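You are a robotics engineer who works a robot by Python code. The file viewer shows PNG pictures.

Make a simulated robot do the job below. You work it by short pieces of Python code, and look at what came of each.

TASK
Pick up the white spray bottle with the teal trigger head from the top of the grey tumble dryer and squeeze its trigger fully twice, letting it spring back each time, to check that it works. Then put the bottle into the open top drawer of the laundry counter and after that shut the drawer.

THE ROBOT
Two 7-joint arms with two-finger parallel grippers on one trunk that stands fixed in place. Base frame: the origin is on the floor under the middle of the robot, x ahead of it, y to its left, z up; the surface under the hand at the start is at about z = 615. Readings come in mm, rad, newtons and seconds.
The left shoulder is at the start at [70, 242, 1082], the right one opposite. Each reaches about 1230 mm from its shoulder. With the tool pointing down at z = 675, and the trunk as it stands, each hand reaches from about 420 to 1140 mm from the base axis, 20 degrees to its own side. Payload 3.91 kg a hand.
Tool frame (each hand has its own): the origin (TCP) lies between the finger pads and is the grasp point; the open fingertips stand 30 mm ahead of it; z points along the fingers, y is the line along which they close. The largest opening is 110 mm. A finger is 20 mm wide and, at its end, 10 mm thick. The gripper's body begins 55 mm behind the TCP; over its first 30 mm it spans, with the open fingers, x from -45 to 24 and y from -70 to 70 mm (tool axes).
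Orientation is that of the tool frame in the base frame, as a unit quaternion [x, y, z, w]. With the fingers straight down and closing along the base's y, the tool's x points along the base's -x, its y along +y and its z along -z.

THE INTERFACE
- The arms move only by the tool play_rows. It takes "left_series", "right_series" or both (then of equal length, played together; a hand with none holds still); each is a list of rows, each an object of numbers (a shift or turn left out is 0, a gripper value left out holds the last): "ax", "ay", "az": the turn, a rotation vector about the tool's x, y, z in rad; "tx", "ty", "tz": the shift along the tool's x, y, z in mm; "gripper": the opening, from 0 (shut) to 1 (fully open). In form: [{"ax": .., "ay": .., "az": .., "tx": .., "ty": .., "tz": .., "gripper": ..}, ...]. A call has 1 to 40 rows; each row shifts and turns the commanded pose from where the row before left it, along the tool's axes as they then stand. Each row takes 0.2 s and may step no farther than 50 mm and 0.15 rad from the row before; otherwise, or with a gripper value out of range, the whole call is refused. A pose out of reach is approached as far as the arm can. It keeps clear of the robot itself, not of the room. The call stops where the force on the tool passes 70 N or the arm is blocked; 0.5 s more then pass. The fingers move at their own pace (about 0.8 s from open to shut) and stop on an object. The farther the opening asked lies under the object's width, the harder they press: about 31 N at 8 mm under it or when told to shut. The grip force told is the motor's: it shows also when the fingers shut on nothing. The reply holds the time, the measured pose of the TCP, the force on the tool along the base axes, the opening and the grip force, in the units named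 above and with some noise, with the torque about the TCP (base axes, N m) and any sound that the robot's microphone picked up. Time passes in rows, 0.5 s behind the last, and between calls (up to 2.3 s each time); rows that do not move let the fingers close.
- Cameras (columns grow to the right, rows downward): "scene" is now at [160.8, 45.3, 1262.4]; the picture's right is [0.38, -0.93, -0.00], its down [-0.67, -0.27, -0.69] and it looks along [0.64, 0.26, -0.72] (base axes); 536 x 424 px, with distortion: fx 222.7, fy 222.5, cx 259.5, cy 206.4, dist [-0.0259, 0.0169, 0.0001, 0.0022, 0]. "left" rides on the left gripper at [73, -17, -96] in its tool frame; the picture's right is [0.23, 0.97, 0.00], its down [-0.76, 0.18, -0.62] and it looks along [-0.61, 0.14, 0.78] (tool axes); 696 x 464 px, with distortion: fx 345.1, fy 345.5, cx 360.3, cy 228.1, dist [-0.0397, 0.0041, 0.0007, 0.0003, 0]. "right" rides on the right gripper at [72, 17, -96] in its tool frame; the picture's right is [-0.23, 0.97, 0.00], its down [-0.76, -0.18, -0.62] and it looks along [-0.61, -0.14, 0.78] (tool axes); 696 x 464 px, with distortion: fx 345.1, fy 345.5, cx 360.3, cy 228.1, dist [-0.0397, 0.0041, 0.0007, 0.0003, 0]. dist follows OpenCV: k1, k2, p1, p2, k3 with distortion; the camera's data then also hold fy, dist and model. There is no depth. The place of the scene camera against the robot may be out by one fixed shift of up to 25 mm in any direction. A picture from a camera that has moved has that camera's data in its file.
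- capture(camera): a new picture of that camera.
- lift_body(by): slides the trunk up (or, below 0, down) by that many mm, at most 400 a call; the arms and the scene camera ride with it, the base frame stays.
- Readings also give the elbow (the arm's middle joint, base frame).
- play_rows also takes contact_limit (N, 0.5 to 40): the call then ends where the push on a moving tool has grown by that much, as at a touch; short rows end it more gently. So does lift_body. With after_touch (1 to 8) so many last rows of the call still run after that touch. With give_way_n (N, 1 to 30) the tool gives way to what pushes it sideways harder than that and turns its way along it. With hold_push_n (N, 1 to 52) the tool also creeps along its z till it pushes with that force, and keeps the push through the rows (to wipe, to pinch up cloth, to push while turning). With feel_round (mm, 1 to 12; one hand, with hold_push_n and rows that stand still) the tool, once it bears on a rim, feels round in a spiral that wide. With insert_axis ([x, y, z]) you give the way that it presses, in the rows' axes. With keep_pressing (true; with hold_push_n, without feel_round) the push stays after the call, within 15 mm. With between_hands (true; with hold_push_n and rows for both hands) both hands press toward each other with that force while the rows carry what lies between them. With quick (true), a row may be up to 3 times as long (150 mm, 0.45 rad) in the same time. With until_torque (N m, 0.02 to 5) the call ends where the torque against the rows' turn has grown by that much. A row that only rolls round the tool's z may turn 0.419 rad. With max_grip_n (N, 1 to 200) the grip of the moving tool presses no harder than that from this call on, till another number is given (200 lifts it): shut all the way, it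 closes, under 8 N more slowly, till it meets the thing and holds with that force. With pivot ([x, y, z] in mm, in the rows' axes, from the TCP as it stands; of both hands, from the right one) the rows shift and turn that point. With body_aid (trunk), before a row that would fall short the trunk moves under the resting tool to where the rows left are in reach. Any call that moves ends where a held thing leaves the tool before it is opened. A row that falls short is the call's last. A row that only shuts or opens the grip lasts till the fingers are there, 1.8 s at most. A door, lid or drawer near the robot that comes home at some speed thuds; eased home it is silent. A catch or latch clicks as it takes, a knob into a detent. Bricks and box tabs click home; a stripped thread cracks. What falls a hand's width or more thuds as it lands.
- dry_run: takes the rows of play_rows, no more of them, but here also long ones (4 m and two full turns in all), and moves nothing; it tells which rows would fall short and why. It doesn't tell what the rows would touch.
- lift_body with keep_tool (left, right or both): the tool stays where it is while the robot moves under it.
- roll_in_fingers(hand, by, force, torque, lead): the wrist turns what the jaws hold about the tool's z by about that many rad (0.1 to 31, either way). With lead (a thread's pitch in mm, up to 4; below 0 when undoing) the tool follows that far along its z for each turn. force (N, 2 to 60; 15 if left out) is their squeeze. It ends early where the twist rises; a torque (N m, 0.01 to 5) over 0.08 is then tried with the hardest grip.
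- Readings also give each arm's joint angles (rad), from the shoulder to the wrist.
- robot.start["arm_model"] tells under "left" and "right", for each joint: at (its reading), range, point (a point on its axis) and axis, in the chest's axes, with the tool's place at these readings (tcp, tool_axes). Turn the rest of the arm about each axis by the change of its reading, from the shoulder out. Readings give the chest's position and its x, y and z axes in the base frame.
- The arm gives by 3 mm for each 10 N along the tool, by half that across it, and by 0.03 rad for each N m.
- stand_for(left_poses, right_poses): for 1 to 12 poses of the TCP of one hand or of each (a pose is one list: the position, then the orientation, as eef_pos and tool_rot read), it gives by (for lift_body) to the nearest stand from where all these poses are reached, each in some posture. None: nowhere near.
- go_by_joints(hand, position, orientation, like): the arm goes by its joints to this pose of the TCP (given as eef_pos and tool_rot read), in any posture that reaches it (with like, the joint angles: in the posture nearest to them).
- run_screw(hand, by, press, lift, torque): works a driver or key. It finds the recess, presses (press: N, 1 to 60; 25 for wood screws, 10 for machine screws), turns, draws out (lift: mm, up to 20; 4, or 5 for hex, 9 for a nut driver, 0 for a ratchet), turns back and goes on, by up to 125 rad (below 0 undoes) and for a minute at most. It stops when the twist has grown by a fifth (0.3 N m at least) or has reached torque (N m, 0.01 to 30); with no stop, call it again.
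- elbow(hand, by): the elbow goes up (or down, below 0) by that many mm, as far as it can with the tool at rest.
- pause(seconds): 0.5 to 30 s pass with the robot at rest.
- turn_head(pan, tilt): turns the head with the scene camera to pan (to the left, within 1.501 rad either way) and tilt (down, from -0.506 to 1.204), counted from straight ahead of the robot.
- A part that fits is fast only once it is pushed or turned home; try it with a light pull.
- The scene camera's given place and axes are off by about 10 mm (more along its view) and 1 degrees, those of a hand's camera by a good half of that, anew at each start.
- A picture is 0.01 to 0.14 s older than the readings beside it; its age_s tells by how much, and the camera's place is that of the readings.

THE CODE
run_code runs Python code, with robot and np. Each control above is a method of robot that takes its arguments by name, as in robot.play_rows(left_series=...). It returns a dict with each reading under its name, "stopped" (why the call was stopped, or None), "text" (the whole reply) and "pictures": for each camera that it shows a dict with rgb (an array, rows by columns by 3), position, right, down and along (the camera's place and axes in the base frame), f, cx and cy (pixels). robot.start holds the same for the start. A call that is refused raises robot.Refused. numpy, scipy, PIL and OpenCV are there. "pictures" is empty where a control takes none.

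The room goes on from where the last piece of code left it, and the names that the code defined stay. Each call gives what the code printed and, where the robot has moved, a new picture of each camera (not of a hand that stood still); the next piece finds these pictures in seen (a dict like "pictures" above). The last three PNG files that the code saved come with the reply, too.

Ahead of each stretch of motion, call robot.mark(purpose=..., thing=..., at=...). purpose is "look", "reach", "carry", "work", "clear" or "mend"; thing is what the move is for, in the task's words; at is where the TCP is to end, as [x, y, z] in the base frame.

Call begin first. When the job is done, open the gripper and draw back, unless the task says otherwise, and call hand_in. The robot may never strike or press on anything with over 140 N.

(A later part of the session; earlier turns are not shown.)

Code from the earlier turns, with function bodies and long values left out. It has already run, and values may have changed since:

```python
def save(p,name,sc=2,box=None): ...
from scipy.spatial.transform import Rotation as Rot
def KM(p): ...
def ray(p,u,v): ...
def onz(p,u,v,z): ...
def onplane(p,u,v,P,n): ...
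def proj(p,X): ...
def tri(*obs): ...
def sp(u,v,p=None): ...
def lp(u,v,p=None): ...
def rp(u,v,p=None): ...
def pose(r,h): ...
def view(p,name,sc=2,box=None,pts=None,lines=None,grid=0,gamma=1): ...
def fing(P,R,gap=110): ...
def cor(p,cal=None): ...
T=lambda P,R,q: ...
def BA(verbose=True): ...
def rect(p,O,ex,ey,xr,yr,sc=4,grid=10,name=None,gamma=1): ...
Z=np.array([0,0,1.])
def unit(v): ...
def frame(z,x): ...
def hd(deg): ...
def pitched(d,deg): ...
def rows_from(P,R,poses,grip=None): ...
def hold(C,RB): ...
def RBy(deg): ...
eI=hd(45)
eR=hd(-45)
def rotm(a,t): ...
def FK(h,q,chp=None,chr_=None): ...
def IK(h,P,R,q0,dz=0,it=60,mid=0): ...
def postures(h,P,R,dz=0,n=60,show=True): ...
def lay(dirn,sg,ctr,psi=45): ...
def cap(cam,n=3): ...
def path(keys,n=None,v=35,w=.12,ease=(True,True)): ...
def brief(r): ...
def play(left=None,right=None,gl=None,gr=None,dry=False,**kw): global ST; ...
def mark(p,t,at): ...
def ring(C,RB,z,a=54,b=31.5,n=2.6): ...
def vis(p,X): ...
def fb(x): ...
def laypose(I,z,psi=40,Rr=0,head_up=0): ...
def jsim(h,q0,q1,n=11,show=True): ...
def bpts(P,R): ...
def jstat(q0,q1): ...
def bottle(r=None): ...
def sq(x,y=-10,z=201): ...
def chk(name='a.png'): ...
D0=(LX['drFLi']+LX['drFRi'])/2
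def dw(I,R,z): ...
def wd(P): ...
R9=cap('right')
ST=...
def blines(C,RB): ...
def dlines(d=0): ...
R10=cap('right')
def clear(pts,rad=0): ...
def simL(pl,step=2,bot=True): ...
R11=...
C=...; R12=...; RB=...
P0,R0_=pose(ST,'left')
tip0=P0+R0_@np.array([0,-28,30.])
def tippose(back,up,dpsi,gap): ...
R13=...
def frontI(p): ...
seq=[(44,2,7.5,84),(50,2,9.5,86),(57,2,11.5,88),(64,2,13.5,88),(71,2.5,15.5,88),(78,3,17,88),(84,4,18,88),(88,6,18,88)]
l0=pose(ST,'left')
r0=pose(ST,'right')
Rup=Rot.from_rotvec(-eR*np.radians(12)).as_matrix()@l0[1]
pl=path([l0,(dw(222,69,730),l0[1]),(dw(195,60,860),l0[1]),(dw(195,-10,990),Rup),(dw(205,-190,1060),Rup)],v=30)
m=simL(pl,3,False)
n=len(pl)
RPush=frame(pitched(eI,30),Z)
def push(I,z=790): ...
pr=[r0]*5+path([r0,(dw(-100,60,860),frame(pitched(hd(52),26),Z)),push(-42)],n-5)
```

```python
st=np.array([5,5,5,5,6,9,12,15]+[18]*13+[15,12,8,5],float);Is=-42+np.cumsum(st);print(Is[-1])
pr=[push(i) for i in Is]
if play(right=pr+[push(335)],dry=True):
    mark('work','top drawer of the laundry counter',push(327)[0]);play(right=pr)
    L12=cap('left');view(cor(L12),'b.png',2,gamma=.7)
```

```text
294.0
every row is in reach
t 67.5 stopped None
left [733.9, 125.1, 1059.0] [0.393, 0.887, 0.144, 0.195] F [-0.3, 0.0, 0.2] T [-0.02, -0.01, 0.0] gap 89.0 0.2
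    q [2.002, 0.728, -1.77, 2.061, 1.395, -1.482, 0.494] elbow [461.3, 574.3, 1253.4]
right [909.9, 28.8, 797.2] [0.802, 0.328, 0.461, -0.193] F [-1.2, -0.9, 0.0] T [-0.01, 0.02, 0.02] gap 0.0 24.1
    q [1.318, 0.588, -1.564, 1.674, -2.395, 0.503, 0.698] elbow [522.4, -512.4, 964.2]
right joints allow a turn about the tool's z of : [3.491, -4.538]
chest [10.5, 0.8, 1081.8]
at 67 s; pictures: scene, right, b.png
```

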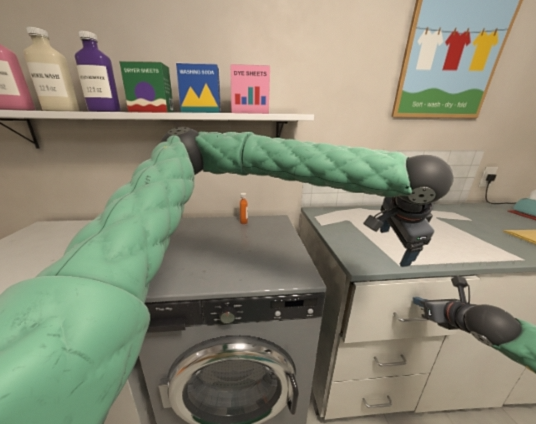

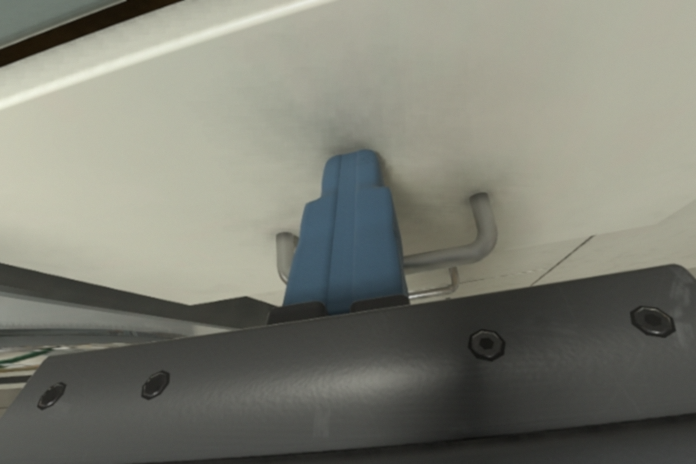

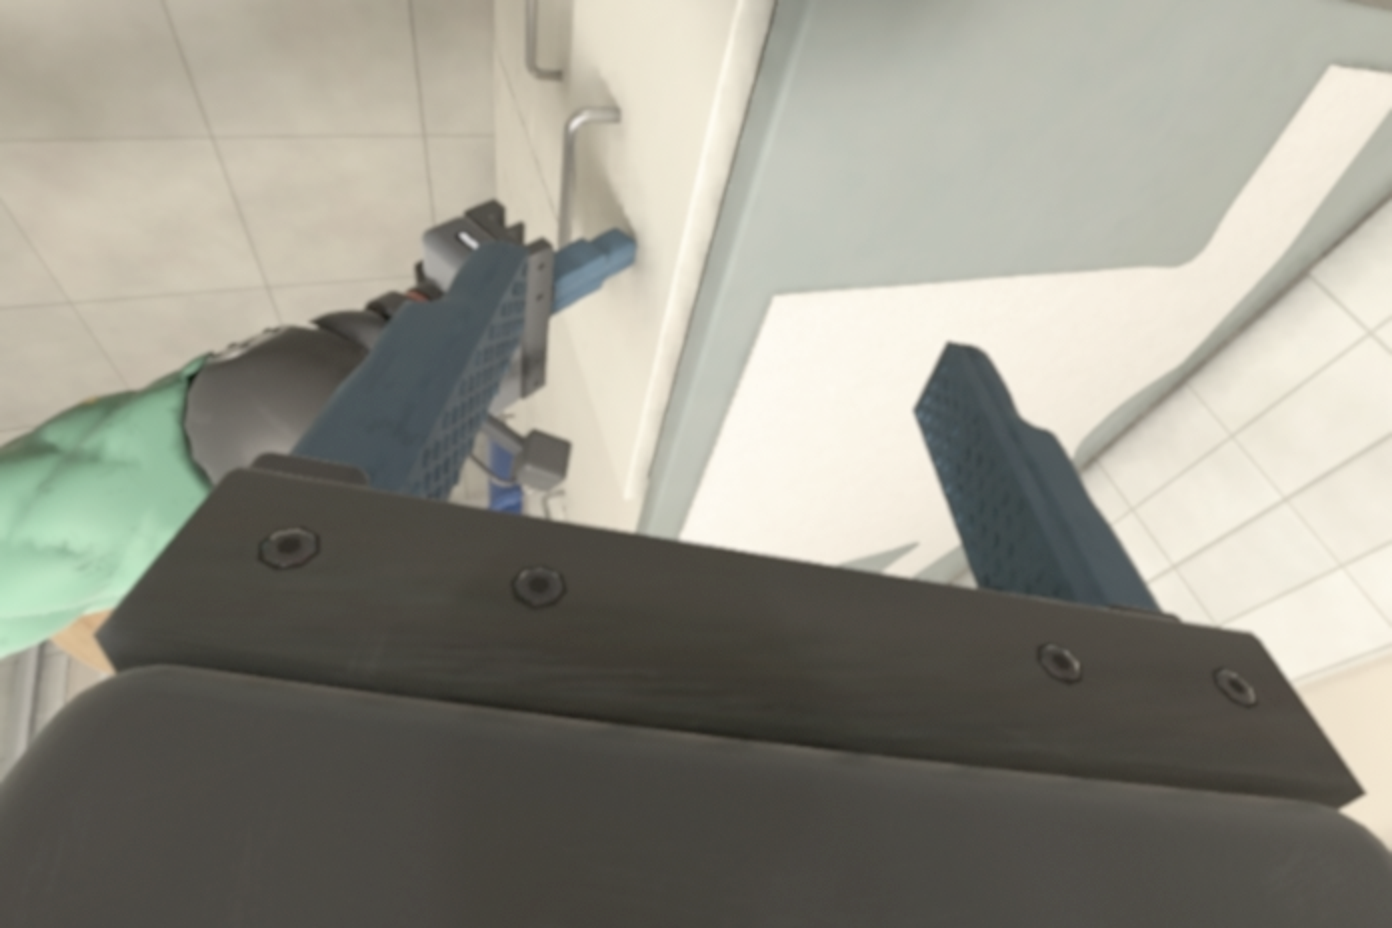

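```python
P,R=pose(ST,'right')
pr=[(P+eI*d,R) for d in(5,10,15,20,24,28,31,34,37,40,43,46,49)]
play(right=pr,contact_limit=10)
P,R=pose(ST,'right');print(wd(P+R@np.array([10,0,30.])))
S7=cap('scene');view(cor(S7),'a.png',5,(300,250,536,424),gamma=.9)
```

```text
t 69.7 stopped stopped in row 9 (right hand): the force on the tool changed by as much as was asked; the commanded pose now lies on the row's line, as far along as the tool got
left [734.3, 125.6, 1058.7] [0.393, 0.887, 0.144, 0.195] F [0.1, -1.0, 0.3] T [-0.04, 0.01, -0.01] gap 89.0 0.1
    q [2.002, 0.728, -1.77, 2.061, 1.393, -1.482, 0.494] elbow [461.7, 576.5, 1253.7]
right [929.4, 47.6, 798.2] [0.802, 0.328, 0.461, -0.192] F [-2.6, -3.5, -0.8] T [-0.04, 0.03, -0.01] gap 0.0 24.4
    q [1.333, 0.541, -1.58, 1.609, -2.37, 0.487, 0.688] elbow [538.8, -486.6, 970.5]
right joints allow a turn about the tool's z of : [3.491, -4.538]
heard : click
stopped in row 9 (right hand) : the force on the tool changed by as much as was asked; the commanded pose now lies on the row's line, as far along as the tool got
chest [11.2, 0.5, 1082.4]
[321.346   1.458 791.813]
at 70 s; pictures: scene, right, a.png
```

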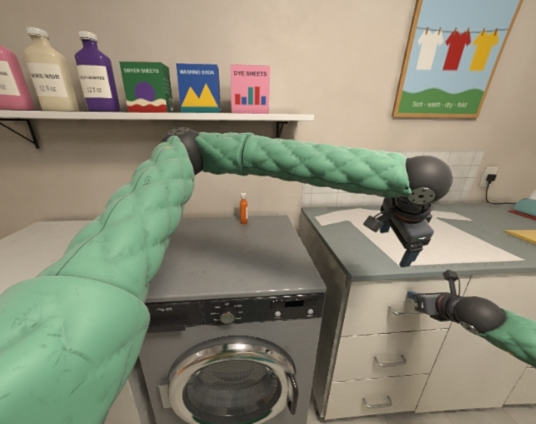

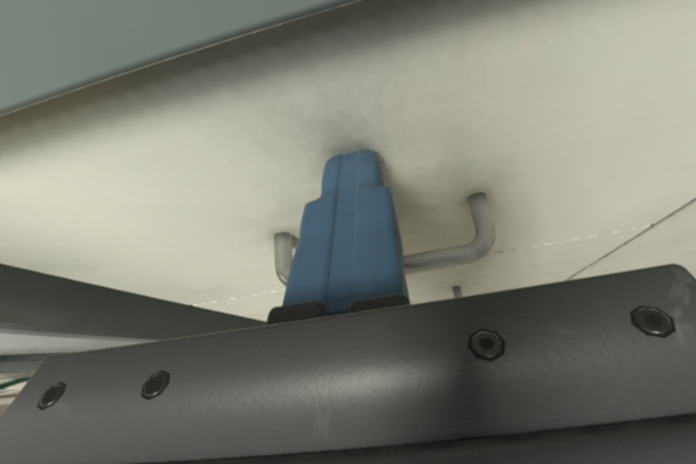

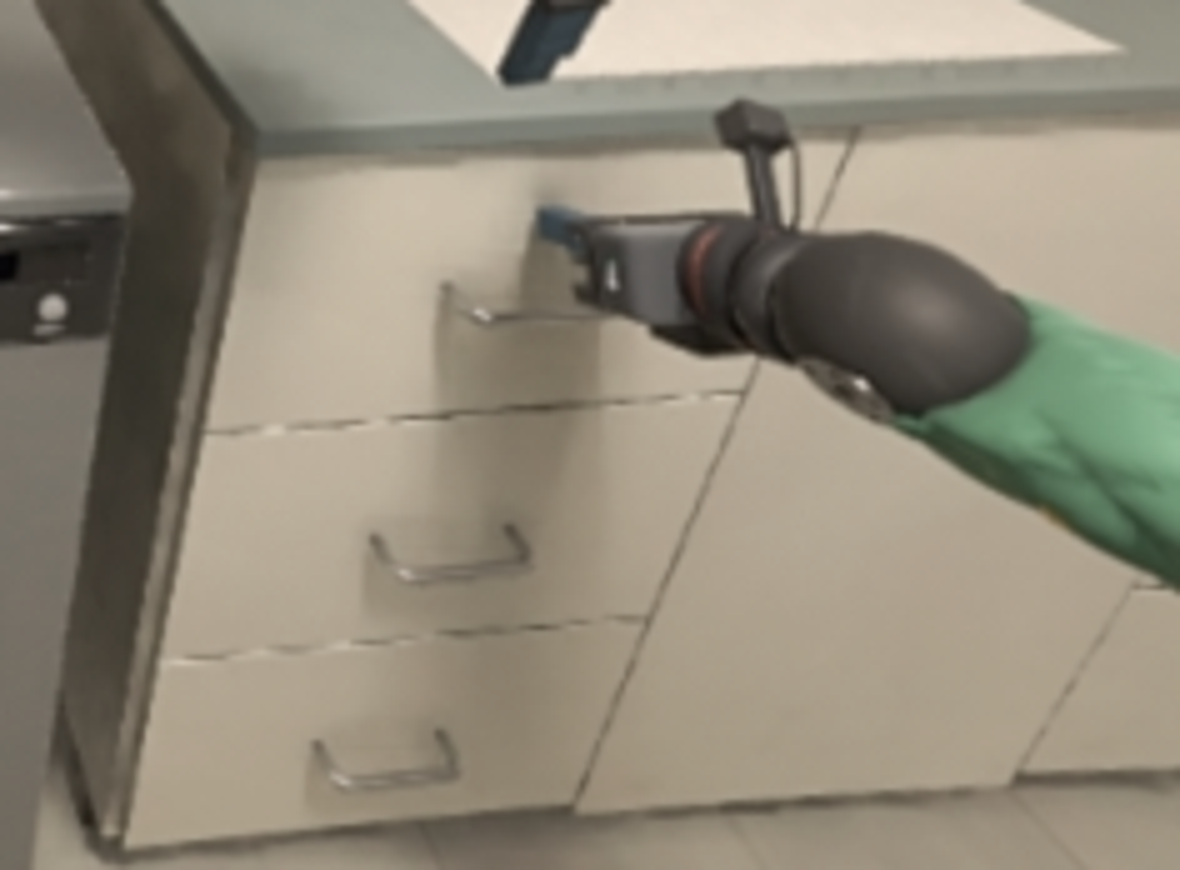

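```python
P,R=pose(ST,'right')
pr=path([(P,R),(P-150*eI+25*Z,R)],v=30)
mark('clear','top drawer of the laundry counter',pr[-1][0]);play(right=pr,gr=np.interp(np.arange(len(pr)),[1,len(pr)-2],[0,1]))
S8=cap('scene');view(cor(S8),'a.png',3)
```

```text
t 72.2 stopped None
left [734.5, 124.1, 1060.0] [0.393, 0.887, 0.144, 0.195] F [-0.6, -0.6, -0.2] T [0.02, -0.03, -0.01] gap 89.0 0.0
    q [2.0, 0.728, -1.77, 2.059, 1.395, -1.482, 0.494] elbow [461.3, 571.6, 1255.8]
right [823.2, -58.6, 821.2] [0.801, 0.33, 0.461, -0.193] F [-0.5, -0.8, 0.2] T [0.01, 0.01, -0.01] gap 110.2 0.1
    q [1.307, 0.812, -1.55, 1.936, -2.424, 0.536, 0.728] elbow [456.0, -609.2, 976.6]
right joints allow a turn about the tool's z of : [3.491, -4.363]
chest [10.6, -1.3, 1082.3]
at 72 s; pictures: scene, right, a.png
```

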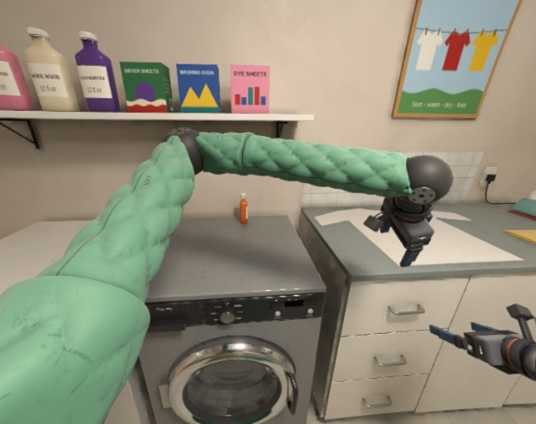

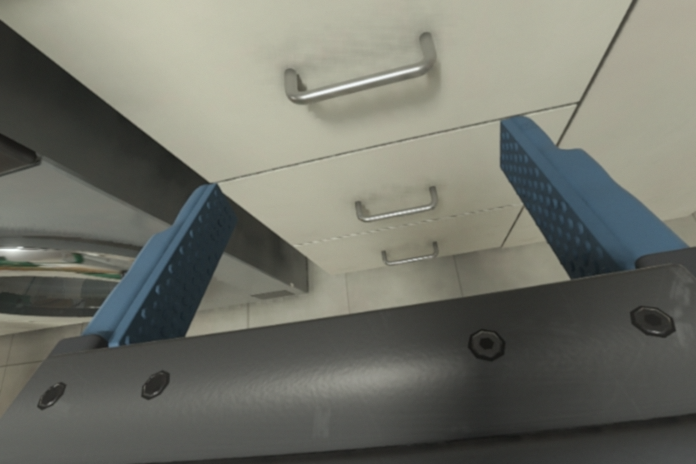

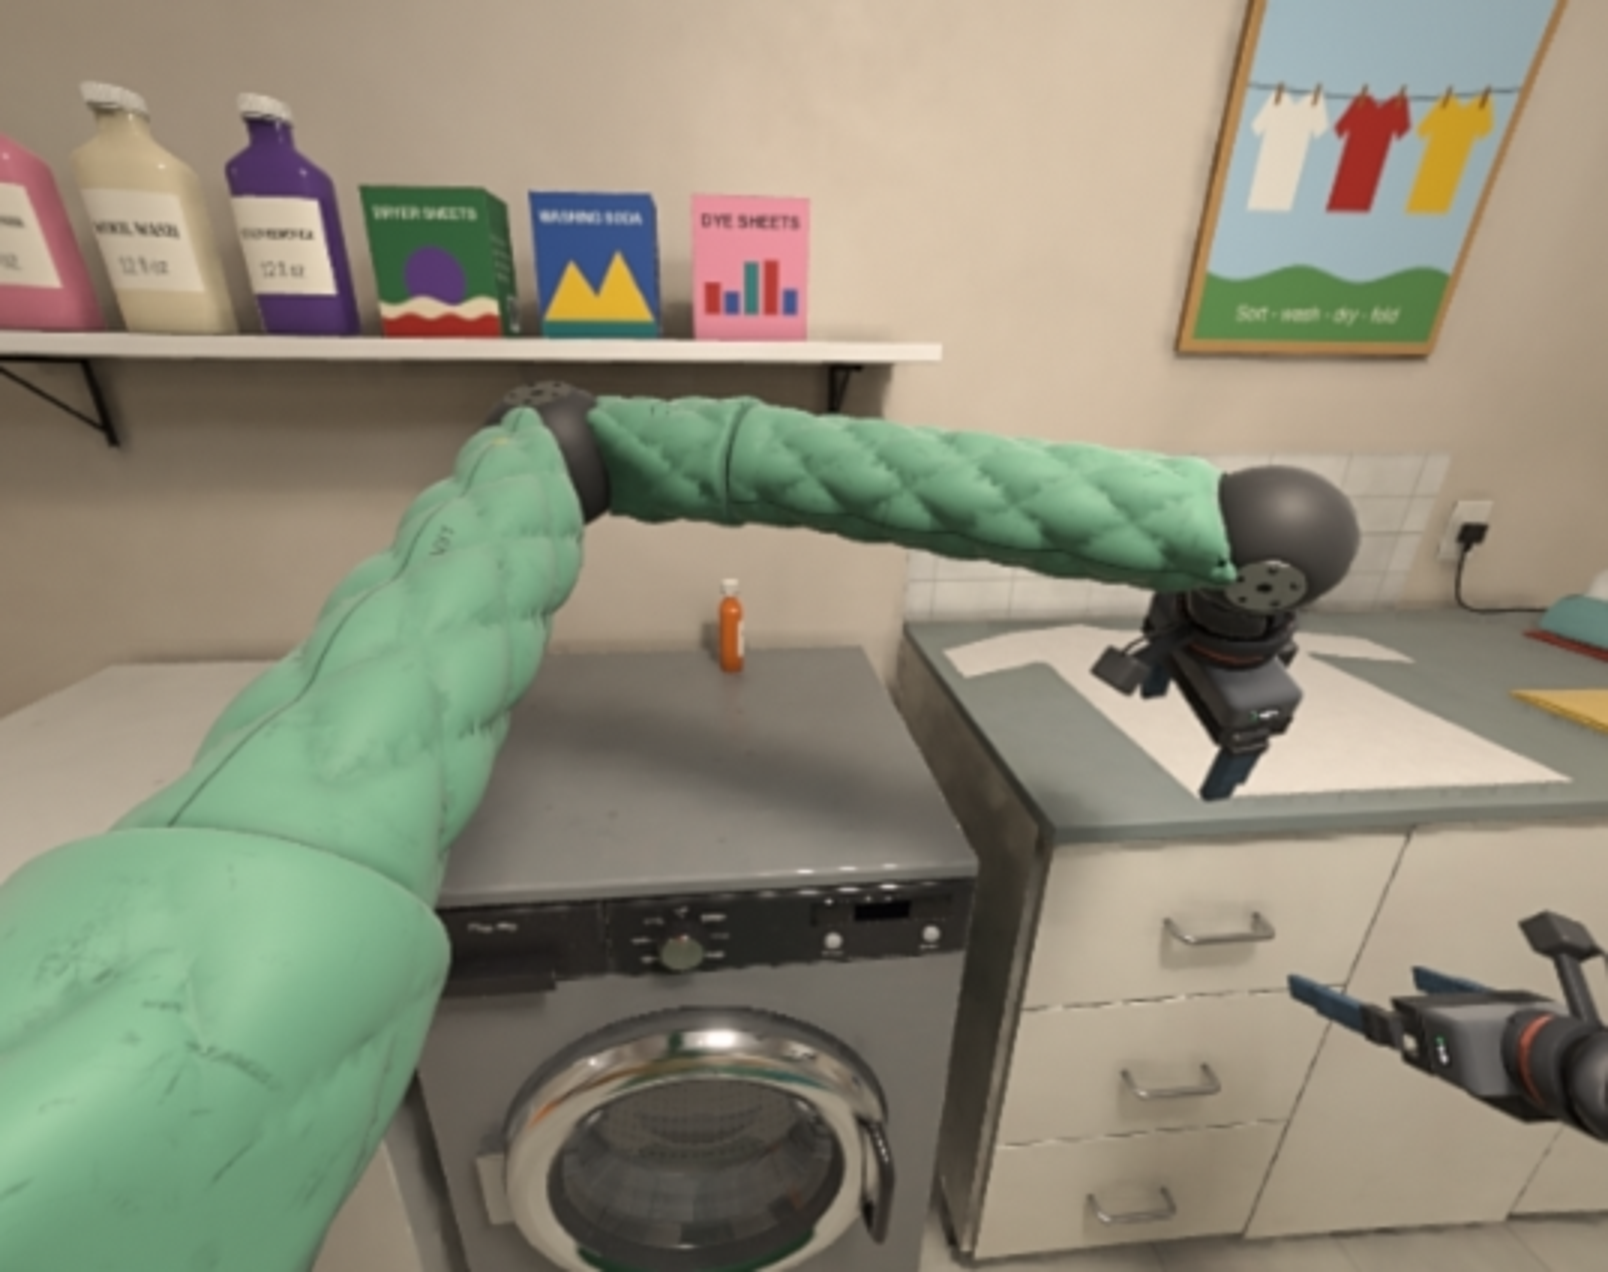

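Request:
hand_in()

```text
Handed in.
```

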